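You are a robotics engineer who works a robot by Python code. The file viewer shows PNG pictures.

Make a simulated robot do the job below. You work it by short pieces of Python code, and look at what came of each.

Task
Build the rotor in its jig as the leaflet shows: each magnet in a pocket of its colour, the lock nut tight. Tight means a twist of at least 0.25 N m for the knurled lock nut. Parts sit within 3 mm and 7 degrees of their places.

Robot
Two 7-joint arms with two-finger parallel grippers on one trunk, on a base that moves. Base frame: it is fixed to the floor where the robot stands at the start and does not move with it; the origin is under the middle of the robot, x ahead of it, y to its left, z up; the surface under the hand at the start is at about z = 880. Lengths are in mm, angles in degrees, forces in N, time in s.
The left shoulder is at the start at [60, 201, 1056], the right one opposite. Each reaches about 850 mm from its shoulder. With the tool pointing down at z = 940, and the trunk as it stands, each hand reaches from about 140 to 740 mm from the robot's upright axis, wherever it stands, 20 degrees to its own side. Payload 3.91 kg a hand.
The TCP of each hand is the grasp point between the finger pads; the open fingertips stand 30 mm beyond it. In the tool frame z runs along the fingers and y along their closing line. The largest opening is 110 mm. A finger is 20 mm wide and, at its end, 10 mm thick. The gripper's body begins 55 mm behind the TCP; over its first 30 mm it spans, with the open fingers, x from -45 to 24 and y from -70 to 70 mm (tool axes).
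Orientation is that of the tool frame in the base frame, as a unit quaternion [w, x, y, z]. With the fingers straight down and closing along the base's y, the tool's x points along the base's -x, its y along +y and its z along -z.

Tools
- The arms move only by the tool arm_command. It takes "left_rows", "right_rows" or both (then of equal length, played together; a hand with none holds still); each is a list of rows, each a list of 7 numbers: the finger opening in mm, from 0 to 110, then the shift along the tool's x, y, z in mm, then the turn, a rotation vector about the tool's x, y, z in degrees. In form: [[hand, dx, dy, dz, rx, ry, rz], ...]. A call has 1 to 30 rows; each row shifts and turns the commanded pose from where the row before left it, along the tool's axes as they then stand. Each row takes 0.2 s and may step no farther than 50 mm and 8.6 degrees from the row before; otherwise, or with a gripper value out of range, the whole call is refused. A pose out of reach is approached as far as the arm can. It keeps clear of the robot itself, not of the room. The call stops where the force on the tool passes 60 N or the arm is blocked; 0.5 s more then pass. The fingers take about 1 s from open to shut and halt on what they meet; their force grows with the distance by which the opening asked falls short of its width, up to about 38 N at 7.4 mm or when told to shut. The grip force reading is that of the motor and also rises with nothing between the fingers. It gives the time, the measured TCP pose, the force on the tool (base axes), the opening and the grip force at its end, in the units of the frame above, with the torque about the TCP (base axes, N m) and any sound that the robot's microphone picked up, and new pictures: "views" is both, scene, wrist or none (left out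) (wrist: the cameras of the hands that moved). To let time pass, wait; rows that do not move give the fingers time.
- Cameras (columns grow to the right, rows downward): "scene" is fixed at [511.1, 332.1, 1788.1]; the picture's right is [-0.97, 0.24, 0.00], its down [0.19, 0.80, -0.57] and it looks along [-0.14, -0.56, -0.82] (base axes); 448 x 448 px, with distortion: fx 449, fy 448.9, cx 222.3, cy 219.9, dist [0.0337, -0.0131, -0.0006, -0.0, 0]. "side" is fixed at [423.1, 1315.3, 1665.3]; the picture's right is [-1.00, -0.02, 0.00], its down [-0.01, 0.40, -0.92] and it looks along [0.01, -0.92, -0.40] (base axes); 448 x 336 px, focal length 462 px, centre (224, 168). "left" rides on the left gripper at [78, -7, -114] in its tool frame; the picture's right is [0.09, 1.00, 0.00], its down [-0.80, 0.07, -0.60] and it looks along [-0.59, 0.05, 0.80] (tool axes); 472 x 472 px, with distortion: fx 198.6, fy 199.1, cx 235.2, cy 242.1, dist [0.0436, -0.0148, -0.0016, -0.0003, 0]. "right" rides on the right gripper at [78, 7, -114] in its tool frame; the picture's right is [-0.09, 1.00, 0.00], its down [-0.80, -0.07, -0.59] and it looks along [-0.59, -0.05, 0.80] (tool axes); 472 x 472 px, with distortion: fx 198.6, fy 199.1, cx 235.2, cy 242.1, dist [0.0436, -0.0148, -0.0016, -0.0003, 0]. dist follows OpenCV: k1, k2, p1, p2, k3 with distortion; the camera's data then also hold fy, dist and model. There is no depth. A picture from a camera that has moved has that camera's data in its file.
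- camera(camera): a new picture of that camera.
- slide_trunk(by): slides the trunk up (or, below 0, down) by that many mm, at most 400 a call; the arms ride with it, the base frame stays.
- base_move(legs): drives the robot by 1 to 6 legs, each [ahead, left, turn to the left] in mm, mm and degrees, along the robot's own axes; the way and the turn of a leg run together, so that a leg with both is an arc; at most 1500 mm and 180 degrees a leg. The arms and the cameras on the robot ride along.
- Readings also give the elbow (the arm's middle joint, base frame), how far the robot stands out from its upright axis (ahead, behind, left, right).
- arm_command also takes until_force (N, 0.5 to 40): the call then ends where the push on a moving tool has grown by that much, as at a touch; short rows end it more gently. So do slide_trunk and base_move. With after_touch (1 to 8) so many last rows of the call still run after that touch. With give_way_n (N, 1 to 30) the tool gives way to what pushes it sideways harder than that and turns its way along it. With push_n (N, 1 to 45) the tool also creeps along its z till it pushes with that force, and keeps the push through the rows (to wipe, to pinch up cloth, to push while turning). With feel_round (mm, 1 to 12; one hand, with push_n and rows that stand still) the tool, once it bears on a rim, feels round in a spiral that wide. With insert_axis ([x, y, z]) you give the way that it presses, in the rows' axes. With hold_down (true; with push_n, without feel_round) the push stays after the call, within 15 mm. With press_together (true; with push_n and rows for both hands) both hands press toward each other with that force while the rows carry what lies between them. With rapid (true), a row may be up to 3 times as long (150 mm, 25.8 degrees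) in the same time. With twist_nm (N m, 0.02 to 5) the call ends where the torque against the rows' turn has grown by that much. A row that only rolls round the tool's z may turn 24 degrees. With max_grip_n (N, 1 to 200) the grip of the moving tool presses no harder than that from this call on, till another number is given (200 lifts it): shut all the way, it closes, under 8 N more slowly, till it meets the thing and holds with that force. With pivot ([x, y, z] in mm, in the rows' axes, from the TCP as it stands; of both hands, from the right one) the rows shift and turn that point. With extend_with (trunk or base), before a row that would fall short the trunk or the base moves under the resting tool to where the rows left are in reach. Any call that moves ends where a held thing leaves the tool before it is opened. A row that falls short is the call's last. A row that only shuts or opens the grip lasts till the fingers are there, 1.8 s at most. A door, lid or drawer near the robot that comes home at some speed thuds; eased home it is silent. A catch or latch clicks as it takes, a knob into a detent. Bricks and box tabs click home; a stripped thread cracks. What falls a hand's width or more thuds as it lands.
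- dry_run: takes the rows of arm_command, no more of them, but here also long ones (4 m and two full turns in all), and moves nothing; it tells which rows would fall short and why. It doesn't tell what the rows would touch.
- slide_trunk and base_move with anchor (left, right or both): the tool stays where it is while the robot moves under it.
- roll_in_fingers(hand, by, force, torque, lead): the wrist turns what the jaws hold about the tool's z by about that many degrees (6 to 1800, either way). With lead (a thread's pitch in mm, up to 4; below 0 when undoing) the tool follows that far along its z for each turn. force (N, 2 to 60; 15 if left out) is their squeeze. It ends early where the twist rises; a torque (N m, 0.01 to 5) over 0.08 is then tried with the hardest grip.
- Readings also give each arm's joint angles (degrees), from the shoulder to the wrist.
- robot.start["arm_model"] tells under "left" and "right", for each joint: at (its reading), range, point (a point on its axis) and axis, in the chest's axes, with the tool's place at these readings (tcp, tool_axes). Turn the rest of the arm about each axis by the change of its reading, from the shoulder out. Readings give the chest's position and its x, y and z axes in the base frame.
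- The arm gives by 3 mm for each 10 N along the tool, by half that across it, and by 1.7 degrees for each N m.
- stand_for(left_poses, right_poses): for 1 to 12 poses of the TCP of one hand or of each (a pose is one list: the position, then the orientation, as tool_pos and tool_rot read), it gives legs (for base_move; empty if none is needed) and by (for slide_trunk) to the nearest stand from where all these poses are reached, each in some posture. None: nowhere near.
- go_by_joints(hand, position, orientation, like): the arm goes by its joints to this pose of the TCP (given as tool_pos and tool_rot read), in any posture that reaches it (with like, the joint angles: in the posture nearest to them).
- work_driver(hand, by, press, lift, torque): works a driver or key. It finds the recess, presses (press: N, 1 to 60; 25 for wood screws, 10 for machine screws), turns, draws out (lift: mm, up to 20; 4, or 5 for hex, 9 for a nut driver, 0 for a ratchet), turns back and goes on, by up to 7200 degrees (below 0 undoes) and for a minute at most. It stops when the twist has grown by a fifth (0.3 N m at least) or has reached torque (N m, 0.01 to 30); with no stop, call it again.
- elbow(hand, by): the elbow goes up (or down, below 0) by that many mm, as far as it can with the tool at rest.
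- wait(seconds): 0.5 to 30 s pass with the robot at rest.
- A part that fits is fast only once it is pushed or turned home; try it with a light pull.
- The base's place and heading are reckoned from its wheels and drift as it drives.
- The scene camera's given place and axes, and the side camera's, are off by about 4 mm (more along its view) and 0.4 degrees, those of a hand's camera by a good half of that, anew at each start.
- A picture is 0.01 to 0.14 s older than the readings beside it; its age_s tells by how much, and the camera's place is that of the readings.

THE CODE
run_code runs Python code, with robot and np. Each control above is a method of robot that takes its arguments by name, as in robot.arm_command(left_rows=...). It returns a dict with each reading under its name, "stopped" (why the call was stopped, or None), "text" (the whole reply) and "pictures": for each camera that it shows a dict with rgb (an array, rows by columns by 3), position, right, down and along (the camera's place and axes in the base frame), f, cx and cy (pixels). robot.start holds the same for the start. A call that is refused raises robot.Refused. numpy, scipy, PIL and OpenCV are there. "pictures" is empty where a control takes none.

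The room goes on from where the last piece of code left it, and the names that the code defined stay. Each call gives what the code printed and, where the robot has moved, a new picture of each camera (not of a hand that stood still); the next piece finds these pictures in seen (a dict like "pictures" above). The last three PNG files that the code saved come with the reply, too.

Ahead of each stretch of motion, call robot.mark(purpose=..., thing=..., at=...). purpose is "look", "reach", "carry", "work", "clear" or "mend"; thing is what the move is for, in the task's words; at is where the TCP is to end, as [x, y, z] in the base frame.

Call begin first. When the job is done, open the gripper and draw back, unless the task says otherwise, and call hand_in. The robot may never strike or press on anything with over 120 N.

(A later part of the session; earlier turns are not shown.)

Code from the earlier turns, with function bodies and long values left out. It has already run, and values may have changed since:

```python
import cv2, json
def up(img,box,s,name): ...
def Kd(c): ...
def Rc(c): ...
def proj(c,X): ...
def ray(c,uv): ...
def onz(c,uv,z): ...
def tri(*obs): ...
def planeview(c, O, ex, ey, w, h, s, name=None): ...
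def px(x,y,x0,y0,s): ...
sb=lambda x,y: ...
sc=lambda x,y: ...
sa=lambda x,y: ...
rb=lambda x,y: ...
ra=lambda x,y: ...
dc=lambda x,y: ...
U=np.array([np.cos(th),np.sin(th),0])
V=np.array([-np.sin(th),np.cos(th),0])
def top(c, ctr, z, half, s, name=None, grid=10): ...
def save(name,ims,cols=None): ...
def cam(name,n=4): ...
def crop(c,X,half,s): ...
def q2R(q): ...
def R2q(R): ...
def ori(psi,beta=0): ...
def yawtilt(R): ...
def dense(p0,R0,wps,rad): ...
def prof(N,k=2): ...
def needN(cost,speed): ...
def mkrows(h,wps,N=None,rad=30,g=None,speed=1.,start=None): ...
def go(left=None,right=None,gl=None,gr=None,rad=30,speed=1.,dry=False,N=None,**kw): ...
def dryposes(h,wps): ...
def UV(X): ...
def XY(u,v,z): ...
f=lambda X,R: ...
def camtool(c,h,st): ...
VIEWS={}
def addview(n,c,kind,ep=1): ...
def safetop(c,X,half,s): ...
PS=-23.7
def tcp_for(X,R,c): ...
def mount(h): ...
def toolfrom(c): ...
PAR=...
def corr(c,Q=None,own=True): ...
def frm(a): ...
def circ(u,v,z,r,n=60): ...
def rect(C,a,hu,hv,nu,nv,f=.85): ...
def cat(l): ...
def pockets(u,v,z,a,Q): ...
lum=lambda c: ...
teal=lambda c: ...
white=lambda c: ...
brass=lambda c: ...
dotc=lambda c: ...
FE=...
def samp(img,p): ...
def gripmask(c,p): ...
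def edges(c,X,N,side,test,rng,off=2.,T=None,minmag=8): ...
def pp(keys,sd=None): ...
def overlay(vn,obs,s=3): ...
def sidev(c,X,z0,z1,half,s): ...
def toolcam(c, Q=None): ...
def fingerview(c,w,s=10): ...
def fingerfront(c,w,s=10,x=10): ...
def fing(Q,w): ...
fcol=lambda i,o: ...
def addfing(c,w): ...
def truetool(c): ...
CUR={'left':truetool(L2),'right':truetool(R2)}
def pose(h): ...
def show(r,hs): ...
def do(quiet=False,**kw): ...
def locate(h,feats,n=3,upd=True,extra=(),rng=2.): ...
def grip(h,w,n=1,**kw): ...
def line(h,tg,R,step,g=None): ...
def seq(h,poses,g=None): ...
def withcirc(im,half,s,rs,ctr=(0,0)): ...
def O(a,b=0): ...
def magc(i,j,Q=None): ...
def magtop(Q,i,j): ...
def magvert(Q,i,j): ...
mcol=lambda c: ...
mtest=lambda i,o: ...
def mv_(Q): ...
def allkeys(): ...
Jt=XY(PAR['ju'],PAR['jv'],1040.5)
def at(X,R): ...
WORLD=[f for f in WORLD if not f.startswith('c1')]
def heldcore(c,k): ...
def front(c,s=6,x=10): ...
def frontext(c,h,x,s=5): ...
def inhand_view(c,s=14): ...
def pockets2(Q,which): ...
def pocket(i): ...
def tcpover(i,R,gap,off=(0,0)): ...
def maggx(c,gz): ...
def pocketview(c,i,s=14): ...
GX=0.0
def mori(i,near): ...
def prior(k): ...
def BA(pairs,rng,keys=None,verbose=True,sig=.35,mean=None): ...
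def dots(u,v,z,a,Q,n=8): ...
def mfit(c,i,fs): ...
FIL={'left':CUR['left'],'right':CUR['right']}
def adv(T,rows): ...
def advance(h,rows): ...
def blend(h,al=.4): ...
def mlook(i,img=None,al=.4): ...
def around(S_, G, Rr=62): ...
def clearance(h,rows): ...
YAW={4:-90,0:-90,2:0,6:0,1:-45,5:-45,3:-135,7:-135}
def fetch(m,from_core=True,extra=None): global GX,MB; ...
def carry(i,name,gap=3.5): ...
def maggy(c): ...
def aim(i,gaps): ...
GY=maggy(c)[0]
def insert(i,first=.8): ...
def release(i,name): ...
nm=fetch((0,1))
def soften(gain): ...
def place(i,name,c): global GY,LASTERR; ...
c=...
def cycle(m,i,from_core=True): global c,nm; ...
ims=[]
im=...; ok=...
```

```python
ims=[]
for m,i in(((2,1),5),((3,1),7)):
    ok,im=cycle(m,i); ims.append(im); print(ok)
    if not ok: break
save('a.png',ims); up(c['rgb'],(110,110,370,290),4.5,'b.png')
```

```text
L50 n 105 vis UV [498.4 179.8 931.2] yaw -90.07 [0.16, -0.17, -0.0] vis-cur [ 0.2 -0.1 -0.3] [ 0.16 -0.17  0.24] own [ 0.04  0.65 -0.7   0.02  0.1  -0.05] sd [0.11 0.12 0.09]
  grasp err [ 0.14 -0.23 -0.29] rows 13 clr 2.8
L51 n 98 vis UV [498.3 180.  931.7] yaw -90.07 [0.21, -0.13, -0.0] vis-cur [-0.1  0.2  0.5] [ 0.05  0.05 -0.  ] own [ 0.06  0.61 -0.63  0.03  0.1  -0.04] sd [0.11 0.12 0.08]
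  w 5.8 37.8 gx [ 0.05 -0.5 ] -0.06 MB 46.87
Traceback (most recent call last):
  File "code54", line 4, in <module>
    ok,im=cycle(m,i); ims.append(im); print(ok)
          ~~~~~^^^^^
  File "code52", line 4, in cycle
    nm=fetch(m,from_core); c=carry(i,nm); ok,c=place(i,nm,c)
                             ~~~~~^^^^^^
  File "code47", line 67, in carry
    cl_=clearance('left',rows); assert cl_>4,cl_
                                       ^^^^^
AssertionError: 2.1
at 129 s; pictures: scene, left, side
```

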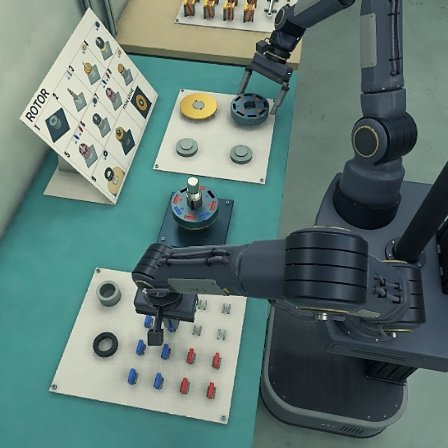

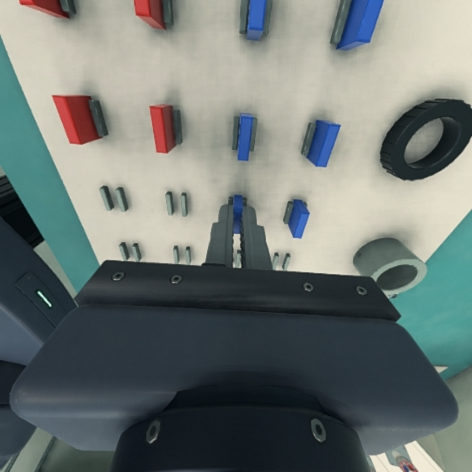

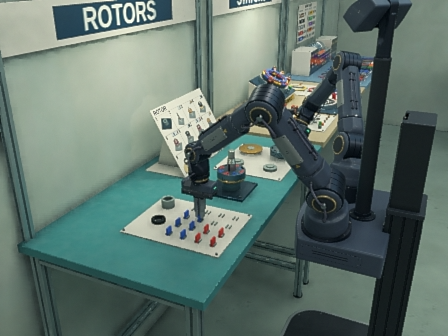

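```python
def around(S_,G,Rr=68):
    C=XY(PAR['ku'],PAR['kv'],0)[:2]; s=S_[:2]-C; g=G[:2]-C; aS=np.arctan2(s[1],s[0]); aG=np.arctan2(g[1],g[0]); d=(aG-aS+np.pi)%(2*np.pi)-np.pi
    t=np.arccos(Rr/np.linalg.norm(s)); pts=[]
    if abs(d)>np.radians(70):
        a0=aS+np.sign(d)*min(t,abs(d)-np.radians(15)); a1=aS+d-np.sign(d)*np.radians(15); n=int(np.ceil(abs(a1-a0)/np.radians(42)))
        for a in np.linspace(a0,a1,n+1): pts.append(C+Rr*np.array([np.cos(a),np.sin(a)]))
    return pts
def carry(i,name,gap=3.5):
    CUR['left']=FIL['left']; p,R=CUR['left']; Rm,a=mori(i,YAW[i]); tg=tcpover(i,Rm,gap,(GX,GY)); pts=around(p,tg); z=tg[2]+20
    wp=[(p+[0,0,62],O(-89.83))]; n=len(pts)
    if not pts:
        d=p-tg; d[2]=0; d/=np.linalg.norm(d); pts=[(tg+45*d)[:2]]; n=1
    for k,q in enumerate(pts): wp.append((np.r_[q,z],O(a+(-89.83-a)*.08*(n-k))))
    wp+=[(np.r_[tg[:2],z],Rm),(tg,Rm)]
    for sp in(.75,.68,.6,.55):
        rows=mkrows('left',wp,rad=[31]+[25]*n+[10],speed=sp); cl_=clearance('left',rows)
        if cl_>6: break
    assert cl_>4,cl_
    robot.mark(purpose='carry',thing=name,at=tcpover(i,Rm,-14).tolist())
    r=do(left_rows=rows,quiet=True); assert not r['stopped'],r['text']; print('  carry rows',len(rows),'clr',cl_,'w',r['left_width'])
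    return mlook(i)
ims=[]
c=carry(5,nm); ok,c=place(5,nm,c); print(ok)
if ok:
    c=release(5,nm); ims.append(pocketview(c,5,10))
    ok,im=cycle((3,1),7); ims.append(im); print(ok)
save('a.png',ims); up(c['rgb'],(110,110,370,290),4.5,'b.png')
```

```text
Traceback (most recent call last):
  File "code55", line 24, in <module>
    c=carry(5,nm); ok,c=place(5,nm,c); print(ok)
  File "code55", line 19, in carry
    assert cl_>4,cl_
           ^^^^^
AssertionError: 3.5
at 129 s; pictures: none, as the robot has not moved
```

```python
i=5; p,R=CUR['left']; Rm,a=mori(i,YAW[i]); tg=tcpover(i,Rm,3.5,(GX,GY)); pts=around(p,tg); z=tg[2]+20
print(UV(p),UV(tg),[UV(np.r_[q,0]) for q in pts],a)
wp=[(p+[0,0,62],O(-89.83))]; n=len(pts)
for k,q in enumerate(pts): wp.append((np.r_[q,z],O(a+(-89.83-a)*.08*(n-k))))
wp+=[(np.r_[tg[:2],z],Rm),(tg,Rm)]
rows=mkrows('left',wp,rad=[31]+[25]*n+[10],speed=.7); T=CUR['left']
for w in rows: T=adv(T,[w]); print(UV(T[0])[0]-[505,-89,0],round(yawtilt(T[1])[0]-PS))
```

```text
[[498.3 179.9 931.5]] [[ 472.9 -118.5 1017.1]] [array([[438.9, -73.6,   0. ]]), array([[ 444.7, -120.3,    0. ]])] -47.66924929750974
[ -6.7 268.9 942.1] -90
[ -6.7 268.9 963.2] -90
[ -9.5 257.1 991.3] -90
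[-14.9 234.  999.5] -85
[ -22.   203.6 1004.8] -81
[ -29.1  173.1 1010. ] -76
[ -36.3  142.7 1015.2] -72
[ -43.4  112.3 1020.5] -68
[ -50.5   81.8 1025.7] -64
[ -57.7   51.4 1030.9] -59
[ -63.1   24.9 1035.1] -54
[ -63.4   -6.4 1037.1] -53
[ -47.4  -30.4 1037.1] -50
[ -32.2  -29.5 1027.7] -48
[ -32.1  -29.5 1017.1] -48
at 129 s; pictures: none, as the robot has not moved
```

```python
def clearance(h,rows):
    T=CUR[h]; C=XY(PAR['ku'],PAR['kv'],0); m=1e9
    for w in rows:
        for f in(.25,.5,.75,1):
            p,R=adv(T,[[w[0]]+[x*f for x in w[1:]]]); q=R.inv().apply(np.r_[C[:2],p[2]]-p)
            if p[2]-30<1043 and np.linalg.norm(q)<150: m=min(m,np.hypot(max(abs(q[0])-10,0),max(abs(q[1])-max(w[0],6)/2-16,0))-17)
        T=adv(T,[w])
    return round(m,1)
ims=[]
c=carry(5,nm); ok,c=place(5,nm,c); print(ok)
if ok:
    c=release(5,nm); ims.append(pocketview(c,5,10))
    ok,im=cycle((3,1),7); ims.append(im); print(ok)
save('a.png',ims); up(c['rgb'],(110,110,370,290),4.5,'b.png')
```

```text
carry rows 14 clr 7.6 w 5.8
  L52 n 80 err x -1.55 y 0.27 gap 2.66 yaw 0.29 tilt [-0.14, 0.04] vis-cur [-1.51  0.06  0.87] core [505.   -89.17  -2.68 966.73]
  L53 n 75 err x 0.42 y 0.65 gap 1.65 yaw 0.33 tilt [-0.06, 0.03] vis-cur [0.72 0.75 0.28] core [504.92 -88.94  -2.79 966.7 ]
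  ins stopped:  F [-0.1, 0.3, 0.5] t 134.8
  L54 n 68 err x 0.14 y 0.18 gap -15.45 yaw -0.23 tilt [-0.08, 0.22] vis-cur [-0.24  0.06  0.76] core [504.96 -89.14  -2.66 966.72]
True
  L55 n 63 err x 0.01 y -0.01 gap -15.31 yaw -0.26 tilt [0.19, -0.17] vis-cur [ 0.26 -0.17 -0.12] core [504.73 -89.09  -2.66 966.71]
L56 n 74 vis UV [550.1 180.2 930.5] yaw -89.95 [0.07, -0.12, -0.0] vis-cur [ 0.   0.1 -1. ] [ 0.07 -0.12  0.12] own [ 1.8  -0.35 -0.9  -0.02 -0.   -0.08] sd [0.11 0.14 0.09]
  grasp err [-0.08 -0.02 -1.05] rows 14 clr 3.3
L57 n 63 vis UV [549.6 179.5 931.6] yaw -89.91 [-0.16, 0.16, -0.0] vis-cur [-0.5 -0.7  0.3] [-0.23  0.28 -0.04] own [ 1.79  0.31 -1.02 -0.02  0.02 -0.07] sd [0.12 0.14 0.1 ]
  w 5.7 38.2 gx [1.  0.3] 0.56 MB 46.74
  carry rows 14 clr 7.8 w 5.7
  L58 n 75 err x 0.54 y -0.15 gap 4.72 yaw -0.08 tilt [-0.39, -0.04] vis-cur [ 1.13 -0.05 -1.2 ] core [505.42 -89.06  -2.63 966.69]
  ins stopped:  F [-0.1, -1.9, 0.0] t 146.0
  L59 n 64 err x 0.21 y -0.03 gap -14.80 yaw 0.10 tilt [-0.13, 0.37] vis-cur [-0.38 -0.06  0.24] core [505.21 -89.1   -2.85 966.72]
  L60 n 68 err x 0.71 y -1.41 gap -15.78 yaw 0.01 tilt [-0.07, 0.29] vis-cur [ 0.81 -1.33  0.99] core [505.33 -89.01  -2.72 966.7 ]
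True
at 147 s; pictures: scene, left, side, a.png, b.png
```

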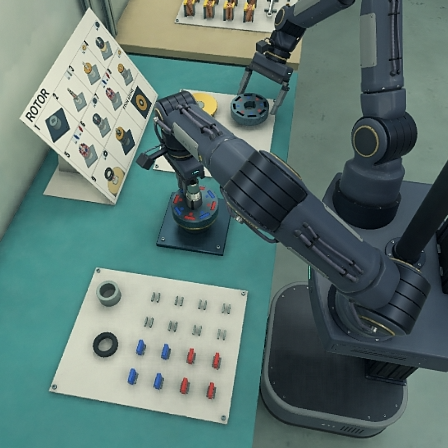

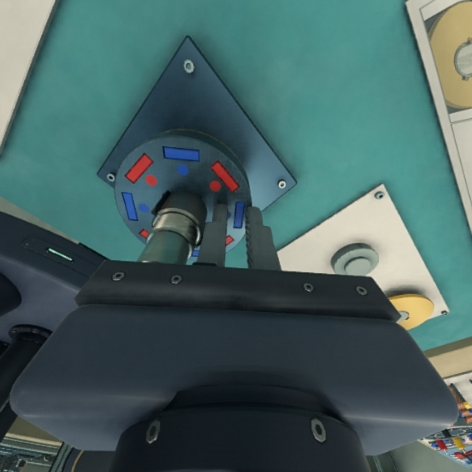

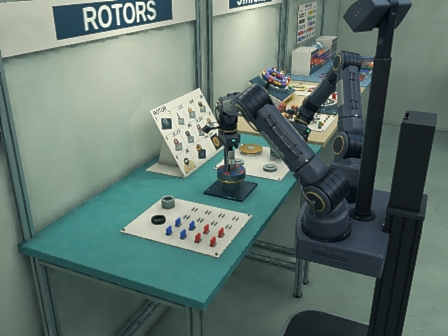

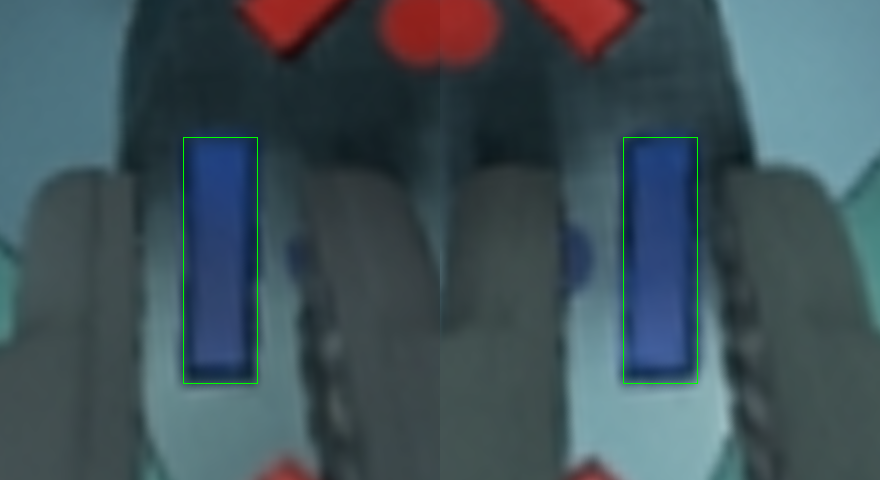

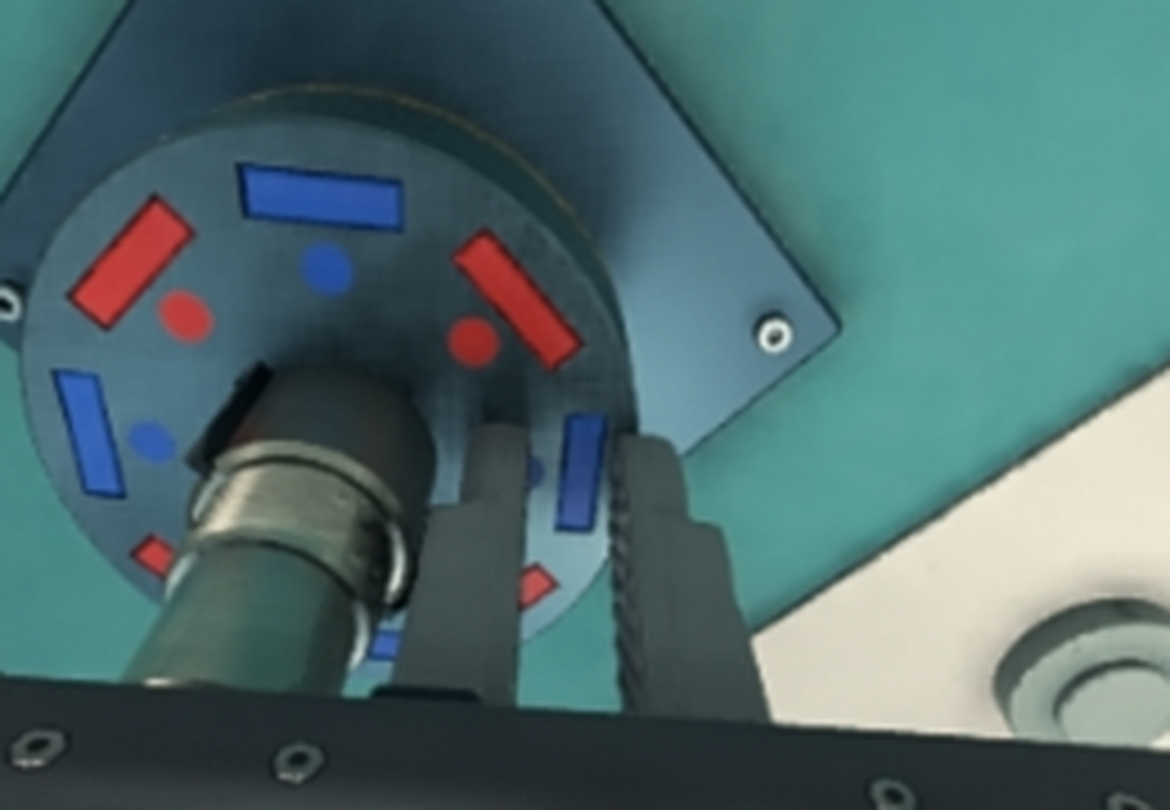

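```python
Jk=XY(505,-89,0)
save('a.png',[withcirc(top(corr(VIEWS[v]),Jk,z,28,9),28,9,[17,20.5]) for v in('L17','L30','L49') for z in(966.7,993.5)],2)
nm=fetch((0,2))
```

```text
L61 n 123 vis UV [394.1 235.9 932.7] yaw -90.04 [0.38, -0.13, -0.0] vis-cur [-0.2 -1.6  1.2] [ 0.38 -0.13  0.21] own [-0.54 -0.55 -0.56 -0.01  0.05 -0.02] sd [0.14 0.14 0.11]
  grasp err [1.64 0.24 1.18] rows 17 clr 2.4
L62 n 113 vis UV [394.6 237.7 931.5] yaw -89.52 [0.37, -0.14, -0.0] vis-cur [ 0.5  0.5 -0.2] [-0.01 -0.01 -0.52] own [ 0.67 -0.73  0.49 -0.    0.04 -0.04] sd [0.14 0.14 0.11]
  w 5.9 38.2 gx [ 0.15 -0.5 ] -0.14 MB 46.68
at 152 s; pictures: scene, left, side, a.png
```

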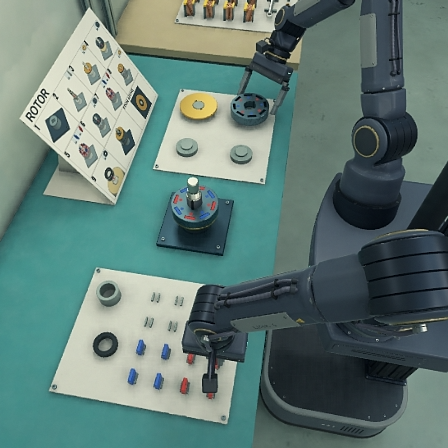

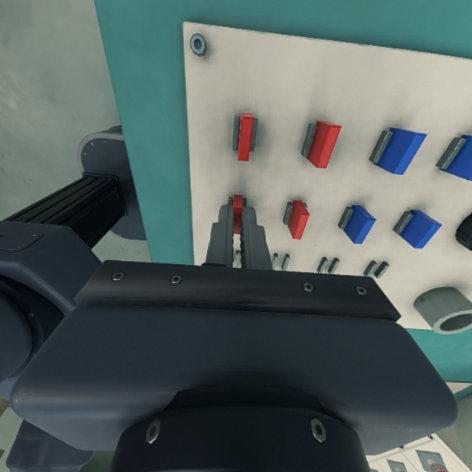

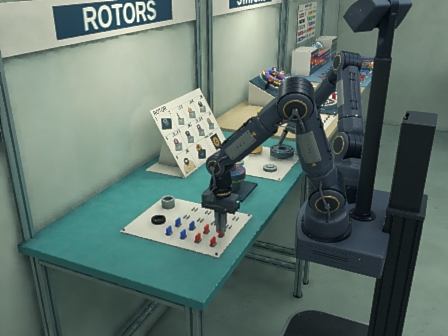

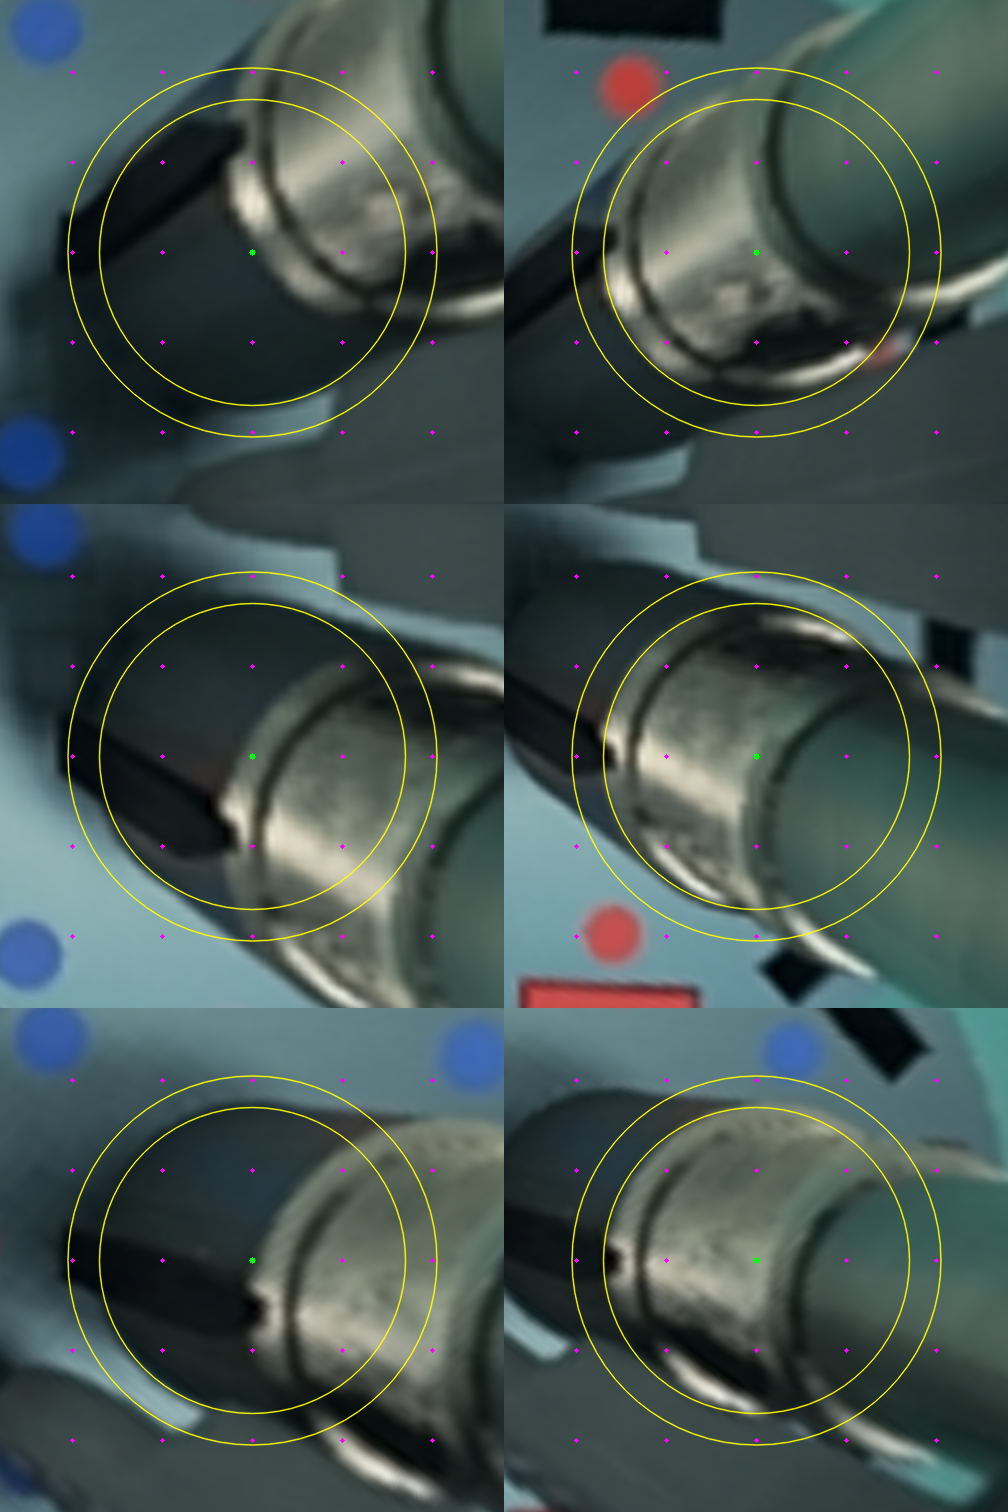

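```python
cr=locate('right',WORLD,extra=['c2u','c2v','c2a'])
a2=PAR['c2a']; Rc2=O(-90+a2,35); hx2=frm(a2)[1]; C2=XY(PAR['c2u'],PAR['c2v'],914.3); tg=tcp_for(C2,Rc2,23)
print('lateral err',(CUR['right'][0]-tg)@frm(a2)[0])
tg=tg+.25*((CUR['right'][0]-tg)@frm(a2)[0])*frm(a2)[0]
robot.mark(purpose='reach',thing='second core',at=tg.tolist())
r=do(right_rows=seq('right',[(tg+dv*hx2,Rc2) for dv in(-24,-19,-14,-10,-6,-3,0)]),until_force=12)
if not r['stopped']: r=grip('right',0)
cg=locate('right',WORLD,extra=['c2u','c2v','c2a'])
p,R=CUR['right']; C2t=XY(PAR['c2u'],PAR['c2v'],PAR['cz']); HOLD=R.inv().apply(C2t-p); print(HOLD)
save('a.png',[withcirc(top(corr(cg),C2t,PAR['cz'],68,6),68,6,[17.6,55])])
```

```text
R18 n 224 vis UV [ 408.3 -521.3  933.2] yaw -120.22 [0.13, 35.16, 0.04] vis-cur [ 0.2 -0.3 -0.3] [ 0.04  0.06 -0.01] own [-0.58 -0.05  1.07  0.03 -0.04 -0.08] sd [0.19 0.2  0.1 ]
c2u=431.35±0.12, c2v=-483.61±0.12, c2a=-29.82±0.08
lateral err -1.210434825452247
right UV [ 424.6 -494.9  933.2] read-cur [0.1 0.  0.1] yaw -119.8 [-0.0, 34.6, -0.0] F [-0.  -1.9  0.3] T [-0.06 -0.04 -0.07] w 109.9 0.1
  t 154.1 stopped None []
right UV [ 424.7 -494.8  933.4] read-cur [0.2 0.1 0.3] yaw -119.8 [-0.0, 34.6, -0.0] F [0.4 2.3 0.5] T [ 0.02 -0.01  0.01] w 109.8 38.4
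  t 154.8 stopped None []
R19 n 211 vis UV [ 425.2 -493.4  933. ] yaw -119.79 [-0.0, 34.68, -0.0] vis-cur [ 0.7  1.5 -0.2] [ 0.01 -0.32 -0.03] own [ 0.22 -0.67  0.33 -0.05 -0.08 -0.04] sd [0.18 0.2  0.09]
c2u=431.67±0.12, c2v=-482.29±0.12, c2a=-28.66±0.08
[ 6.27941077  0.07263772 13.49761876]
at 155 s; pictures: scene, right, side, a.png
```

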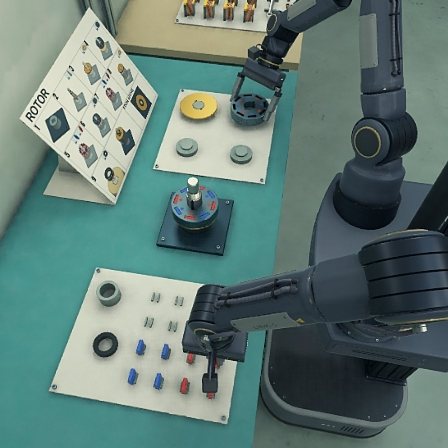

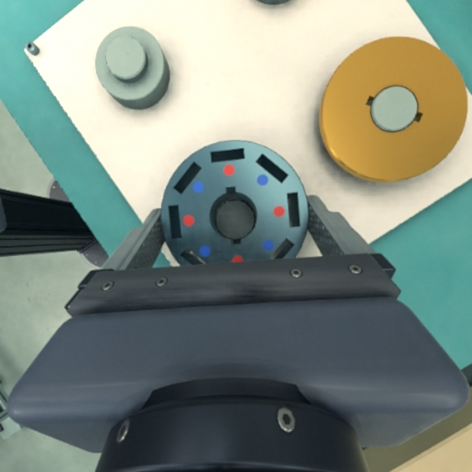

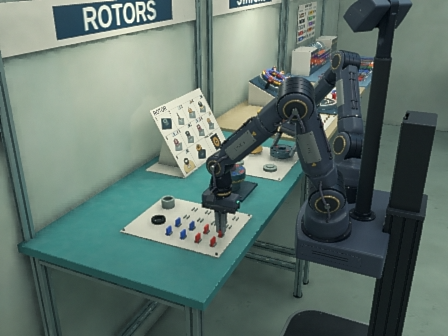

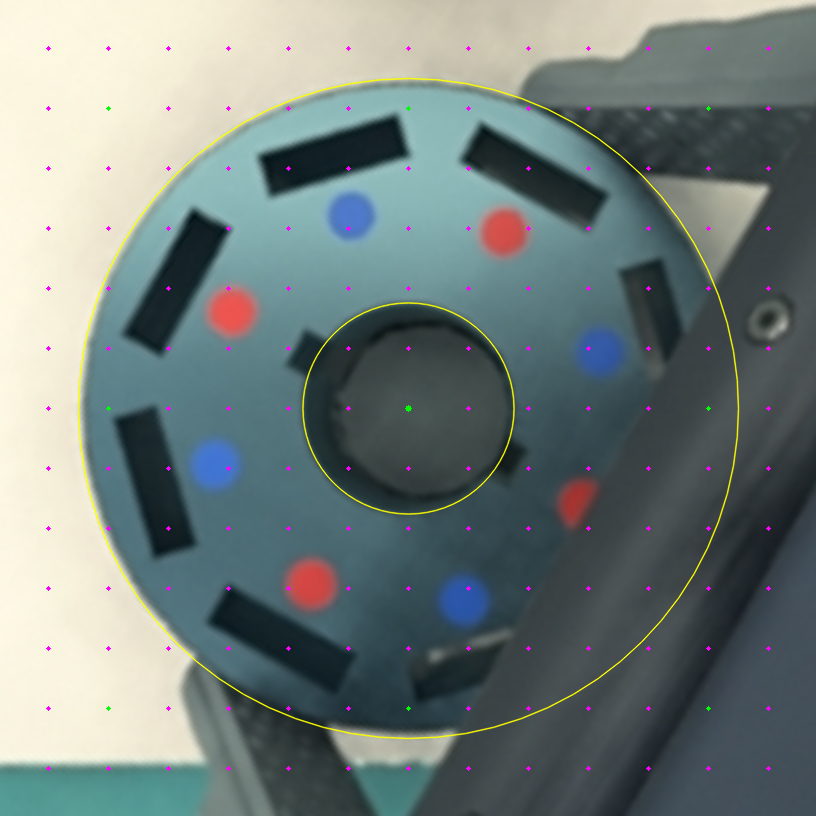

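```python
Rg=CUR['right'][1]; Rj=O(-92.1,34.75); su,sv=504.8,-88.7
wr=[(at(C2t+[0,0,75],Rg),Rg),(at(XY(490,-200,1095),Rj),Rj),(at(XY(su,sv,1095),Rj),Rj),(at(XY(su,sv,1075),Rj),Rj)]
go(right=wr,rad=[37,50,12],speed=.62,dry=True)
robot.mark(purpose='carry',thing='second core',at=at(XY(su,sv,993),Rj).tolist())
go(right=wr,rad=[37,50,12],speed=.62)
WORLD=[f for f in WORLD if not f.startswith('c2')]
cr=locate('right',WORLD); PAR['ha']=-1.; Pc=heldcore(cr,'c2')
save('a.png',[withcirc(top(corr(cr),Pc,Pc[2],30,11),30,11,[17.6]),withcirc(top(corr(cr),Jt,1040.5,30,11),30,11,[12.5])])
```

```text
19 every row is in reach
right UV [ 503.  -103.5 1083.4] read-cur [-1.2 -2.   0.9] yaw -92.1 [-0.1, 34.5, -0.0] F [ -0.1   0.9 -14.1] T [-0.13  0.02 -0.03] w 109.8 38.1
  t 159.7 stopped None []
R20 n 76 vis UV [ 503.5 -102.3 1083. ] yaw -91.98 [-0.19, 34.55, -0.06] vis-cur [-0.7 -0.7  0.4] [-0.09 -0.19 -0.21] own [-0.64 -1.28 -0.76 -0.05  0.05  0.  ] sd [0.38 0.32 0.3 ]
{'R20': (104, 0.15)}
pred 504.1 -89.4 1075.4
hu=503.99±0.07, hv=-89.46±0.06, hz=1075.65±0.16, ha=-0.89±0.08, hra=-0.34±0.34, hrb=-0.24±0.34
at 160 s; pictures: scene, right, side, a.png
```

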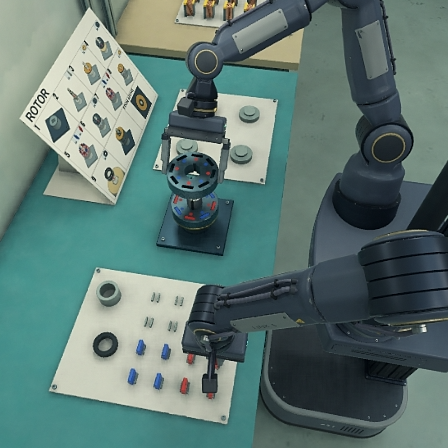

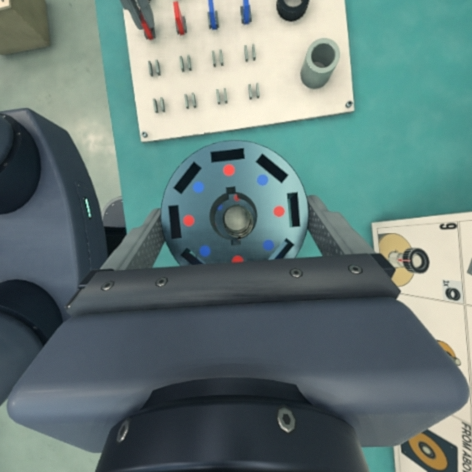

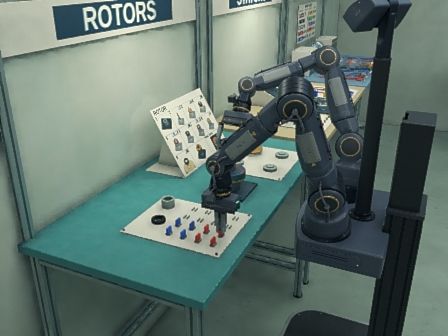

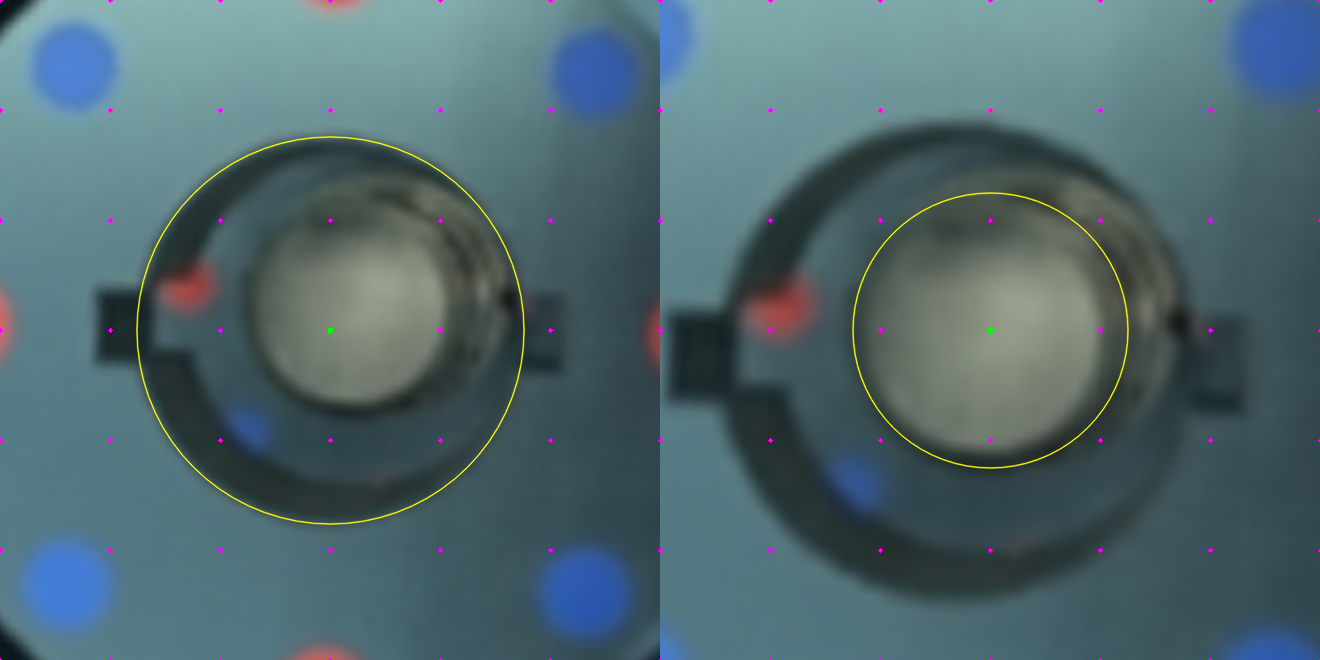

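```python
go(right=[(at(XY(504.7,-88.5,1062),Rj),Rj),(at(XY(504.7,-88.5,1025),Rj),Rj)],rad=5,N=6,until_force=8)
cr=locate('right',WORLD); Pc=heldcore(cr,'c2')
save('a.png',[withcirc(top(corr(cr),Pc,Pc[2],30,11),30,11,[17.6]),withcirc(top(corr(cr),Jt,1040.5,30,11),30,11,[12.5])])
```

```text
right UV [ 503.5 -102.  1032.7] read-cur [-0.7 -0.7  0.2] yaw -92.0 [0.2, 34.9, 0.1] F [ -0.5  -0.2 -14. ] T [-0.18  0.02  0.03] w 109.8 38.2
  t 162.2 stopped None []
R21 n 58 vis UV [ 503.3 -102.  1033.2] yaw -92.06 [0.07, 34.9, 0.02] vis-cur [-0.8 -0.7  0.7] [0.09 0.14 0.01] own [ 0.42 -0.55 -0.13 -0.01 -0.01  0.  ] sd [0.37 0.27 0.28]
{'R21': (108, 0.16)}
pred 503.9 -89.2 1025.7
hu=503.82±0.07, hv=-89.18±0.06, hz=1025.97±0.15, ha=-0.95±0.08, hra=-0.06±0.34, hrb=0.10±0.34
at 162 s; pictures: scene, right, side, a.png
```

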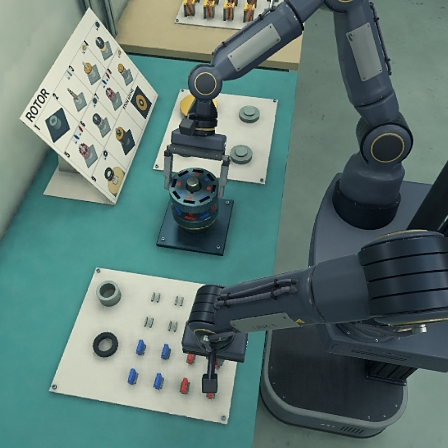

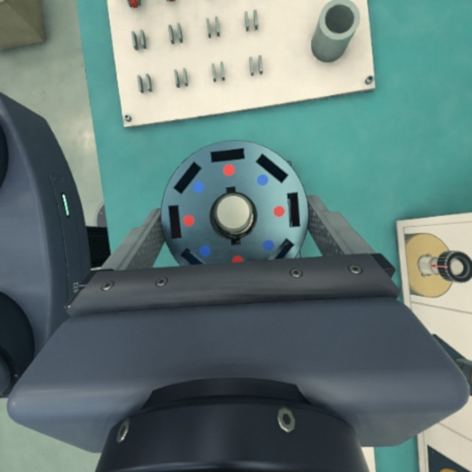

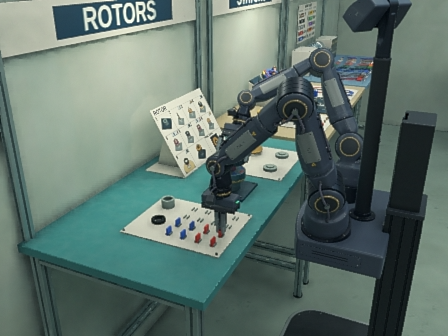

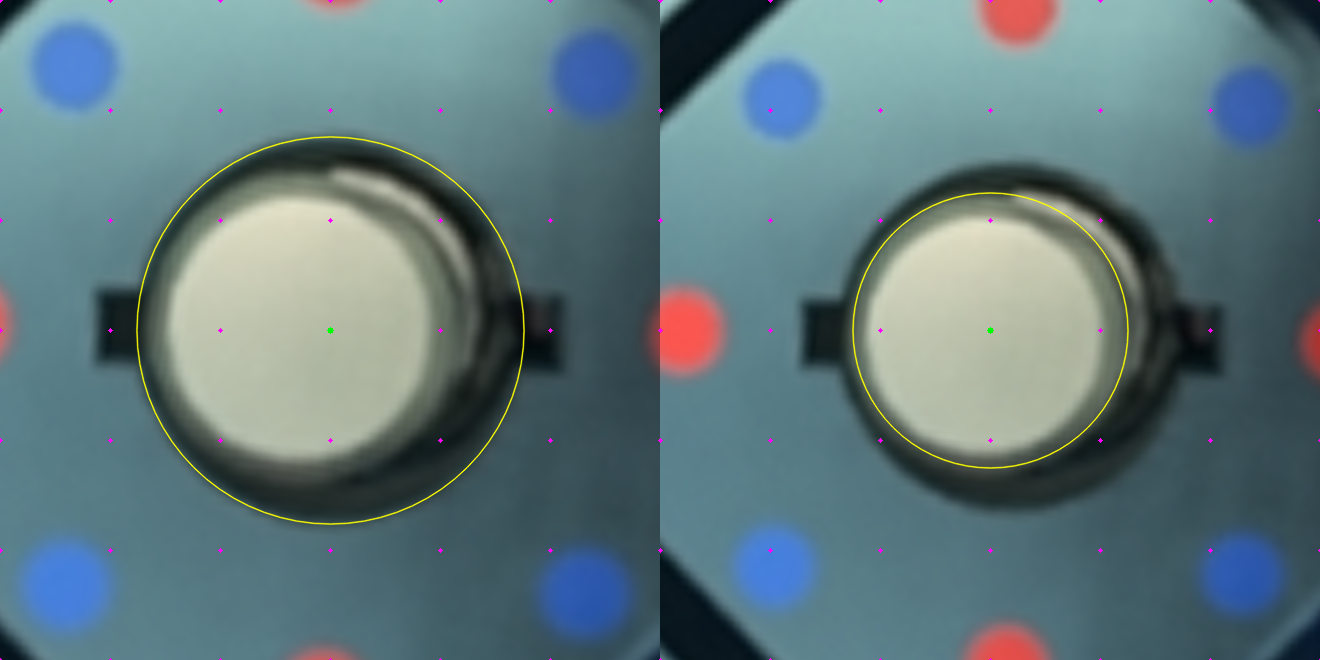

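```python
zs=[1023,1020,1017,1014,1010,1005,1000,997,995,993,991,989,987,985,983]
r=do(right_rows=seq('right',[(at(XY(504.6,-88.4,z),Rj),Rj) for z in zs]),until_force=16)
cr=locate('right',WORLD); Pc=heldcore(cr,'c2')
```

```text
right UV [ 504.1 -100.4 1000.2] read-cur [0. 0. 0.] yaw -92.2 [0.0, 34.9, 0.0] F [-0.  -2.  -8.9] T [-0.47  0.08  0.03] w 109.8 37.6
  t 165.7 stopped stopped in row 15 (right hand): the force on the tool changed by as much as was asked; the commanded pose now lies on the row's line, as far along as the tool got ["stopped in row 15 (right hand): the force on the tool changed by as much as was asked; the commanded pose now lies on the row's line, as far along as the tool got"]
R22 n 38 vis UV [ 504.5 -101.1  999.9] yaw -91.97 [-0.02, 34.77, -0.01] vis-cur [ 0.5 -0.8 -0.3] [ 0.13 -0.09 -0.24] own [ 0.68 -0.14  1.09  0.03 -0.06 -0.03] sd [0.29 0.27 0.26]
{'R22': (114, 0.13)}
pred 505.0 -88.3 992.4
hu=505.00±0.06, hv=-88.27±0.05, hz=992.62±0.14, ha=-0.85±0.08, hra=-0.34±0.32, hrb=0.03±0.33
at 166 s; pictures: scene, right, side
```

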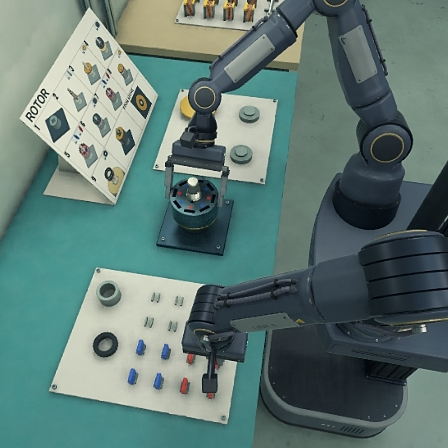

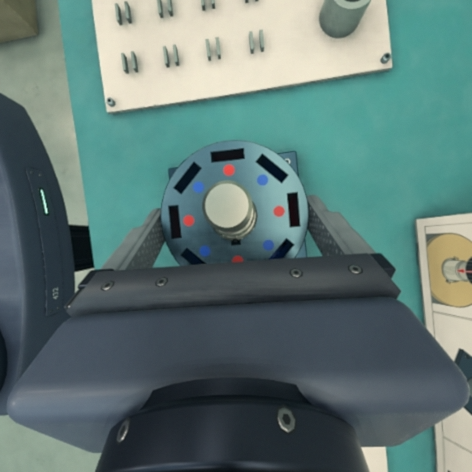

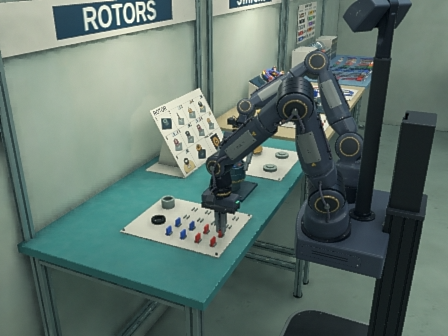

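```python
PAR.update(p2a=33.,wy=3.4,wr=21.5,pbr=17.6)
def keyw(u,v,z,a,Q):
    C=XY(u,v,z); e2,e1=frm(a); X=[];N=[]
    for s in(1,-1):
        for t in(1,-1):
            for r_ in(18.8,19.6,20.3): X.append(C+s*r_*e1+t*Q['wy']*e2);N.append(t*e2)
        for t in(-1.5,0,1.5): X.append(C+s*Q['wr']*e1+t*e2);N.append(s*e1)
    return np.array(X),np.array(N)
FE['p2k']=(lambda Q:keyw(Q['p2u'],Q['p2v'],Q['pz'],Q['p2a'],Q),'hand',lambda i,o:brass(o)&(lum(i)<.8*lum(o)))
for rg in(2,1.5): obs,sd=BA({v:['p2t','p2b','p2k'] for v in('R17','R18','R19')},rg,['p2u','p2v','p2a','pt','pz'])
pp(['p2u','p2v','p2a','pt','pz'],sd)
P2=XY(PAR['p2u'],PAR['p2v'],PAR['pz'])
im=withcirc(top(corr(VIEWS['R19']),P2,PAR['pz'],62,8),62,8,[17.6,55])
e=frm(PAR['p2a'])[1]; d=np.array([-(e@V),-(e@U)])*8*30; cv2.line(im,tuple((496+d).astype(int)),tuple((496-d).astype(int)),(255,0,0),1)
save('a.png',[im,sidev(corr(cam('side')|{'kind':'side'}),XY(505,-89,0),890,1060,70,5)])
```

```text
{'R17': (38, 0.55), 'R18': (38, 0.19), 'R19': (49, 0.28)}
{'R17': (38, 0.57), 'R18': (38, 0.16), 'R19': (49, 0.31)}
p2u=581.78±0.17, p2v=-482.78±0.05, p2a=31.57±0.36, pt=2.21±0.48, pz=902.40±0.13
at 166 s; pictures: a.png
```

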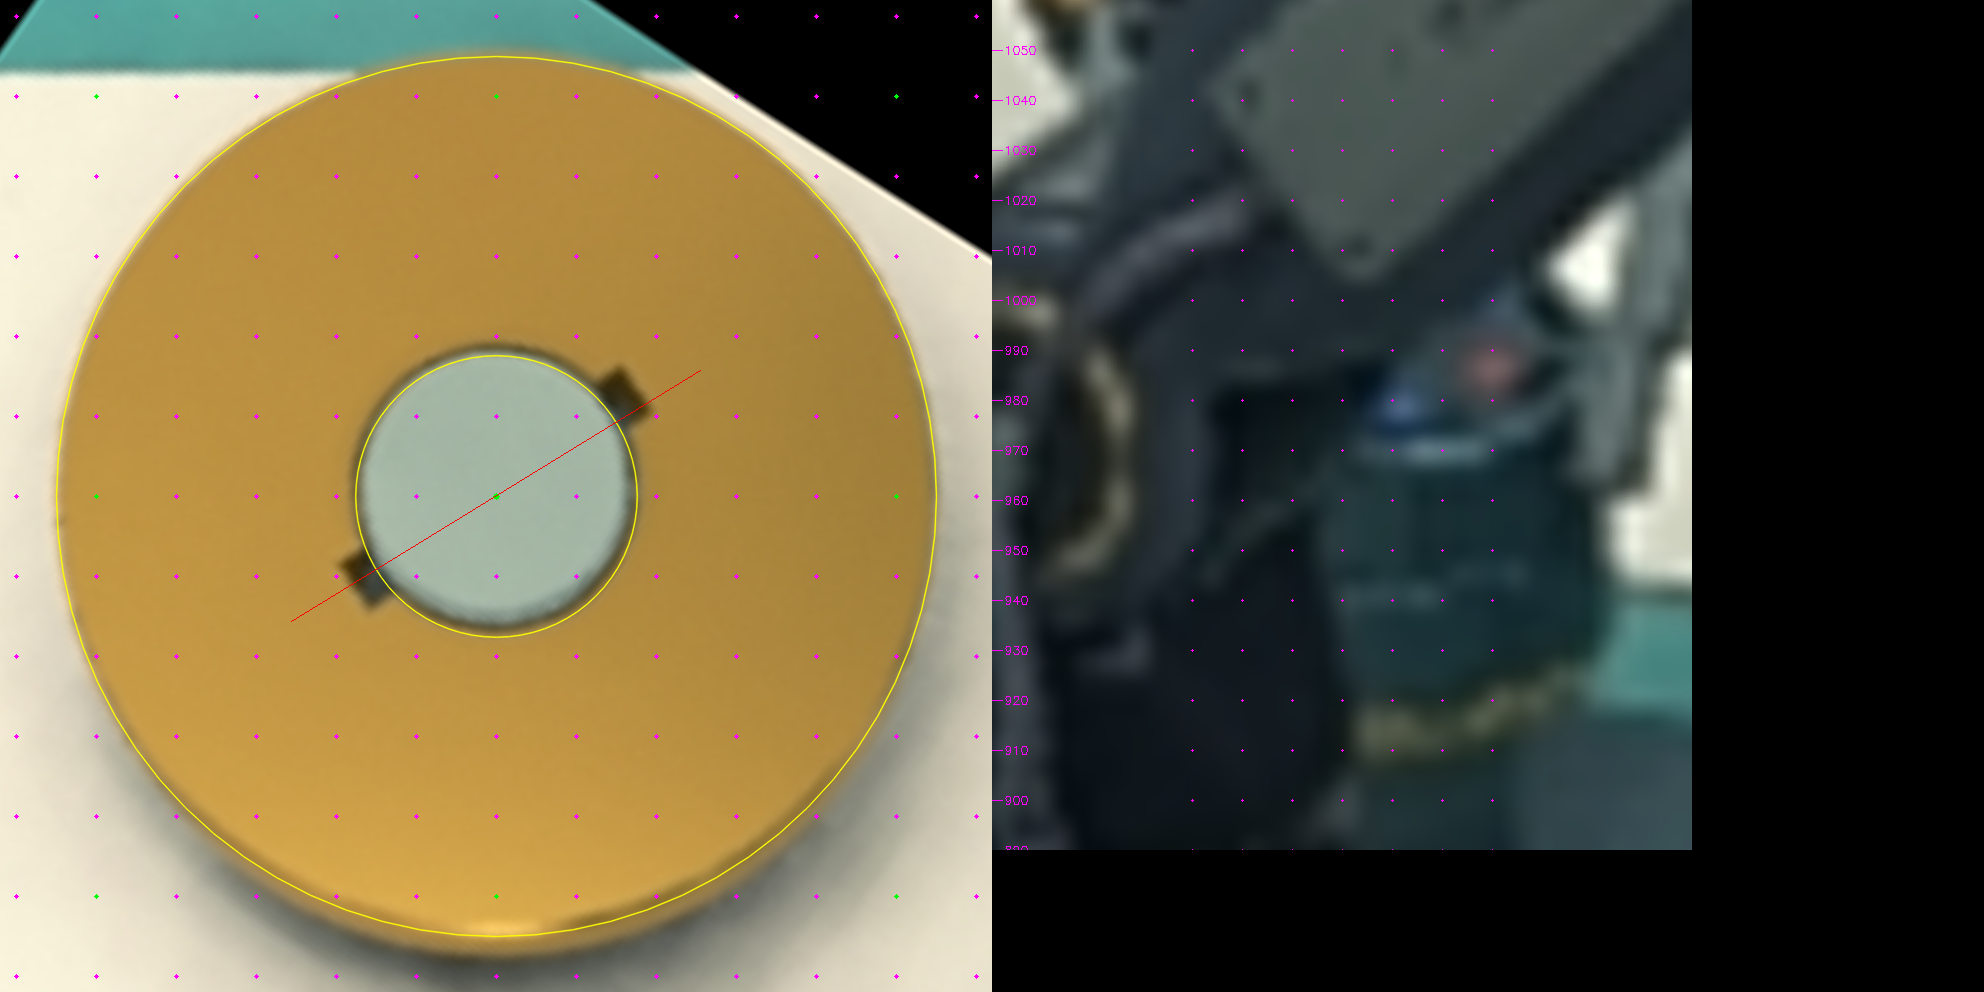

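```python
PAR.update(pz=903.3,p2u=580.9,p2a=34.8,pt=5.)
p,R=CUR['right']; hx=frm(-2)[1]
robot.mark(purpose='clear',thing='second core',at=(p-90*hx).tolist())
r=grip('right',110)
Rp2=O(-90+34.8,0); hxp=frm(34.8)[1]; G2=XY(PAR['p2u'],PAR['p2v'],927.5)
wr=[(p-45*hx,R),(p-110*hx+[0,0,15],R),(G2-27*hxp+[0,0,75],Rp2),(G2-27*hxp,Rp2)]
go(right=wr,dry=True,rad=[22,40,35],speed=.7)
robot.mark(purpose='reach',thing='second end plate',at=wr[-1][0].tolist())
go(right=wr,rad=[22,40,35],speed=.7)
cr=locate('right',WORLD+['p2k'],extra=['p2u','p2v','p2a'])
P2=XY(PAR['p2u'],PAR['p2v'],PAR['pz'])
def plateview(c,P,a,half=66,s=7):
    im=withcirc(top(corr(c),P,P[2],half,s),half,s,[17.6,55]); e=frm(a)[1]; d=np.array([-(e@V),-(e@U)])*s*30; m=half*s
    cv2.line(im,tuple((m+d).astype(int)),tuple((m-d).astype(int)),(255,0,0),1); return im
save('a.png',[plateview(cr,P2,PAR['p2a'])])
```

```text
right UV [ 504.5 -100.6 1000.2] read-cur [-0.   0.5  0.3] yaw -92.1 [-0.1, 34.8, -0.0] F [-1.1  1.9 -0.6] T [-0.04 -0.02 -0.01] w 110.0 0.0
  t 167.1 stopped None []
18 every row is in reach
right UV [ 595.7 -504.3  925.3] read-cur [-0.6  0.7 -2.2] yaw -55.4 [0.0, 0.4, 0.0] F [-0.6 -0.4 -0.2] T [-0.01  0.02 -0.02] w 110.0 0.0
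  t 171.2 stopped None []
R23 n 86 vis UV [ 593.8 -504.2  925.6] yaw -55.45 [-0.01, 0.37, -0.0] vis-cur [-2.5  0.8 -1.9] [-0.01  0.37  0.25] own [-0.57  0.74  0.98 -0.01  0.03 -0.  ] sd [0.24 0.22 0.14]
p2u=581.00±0.14, p2v=-482.46±0.18, p2a=35.41±0.27
at 171 s; pictures: scene, right, side, a.png
```

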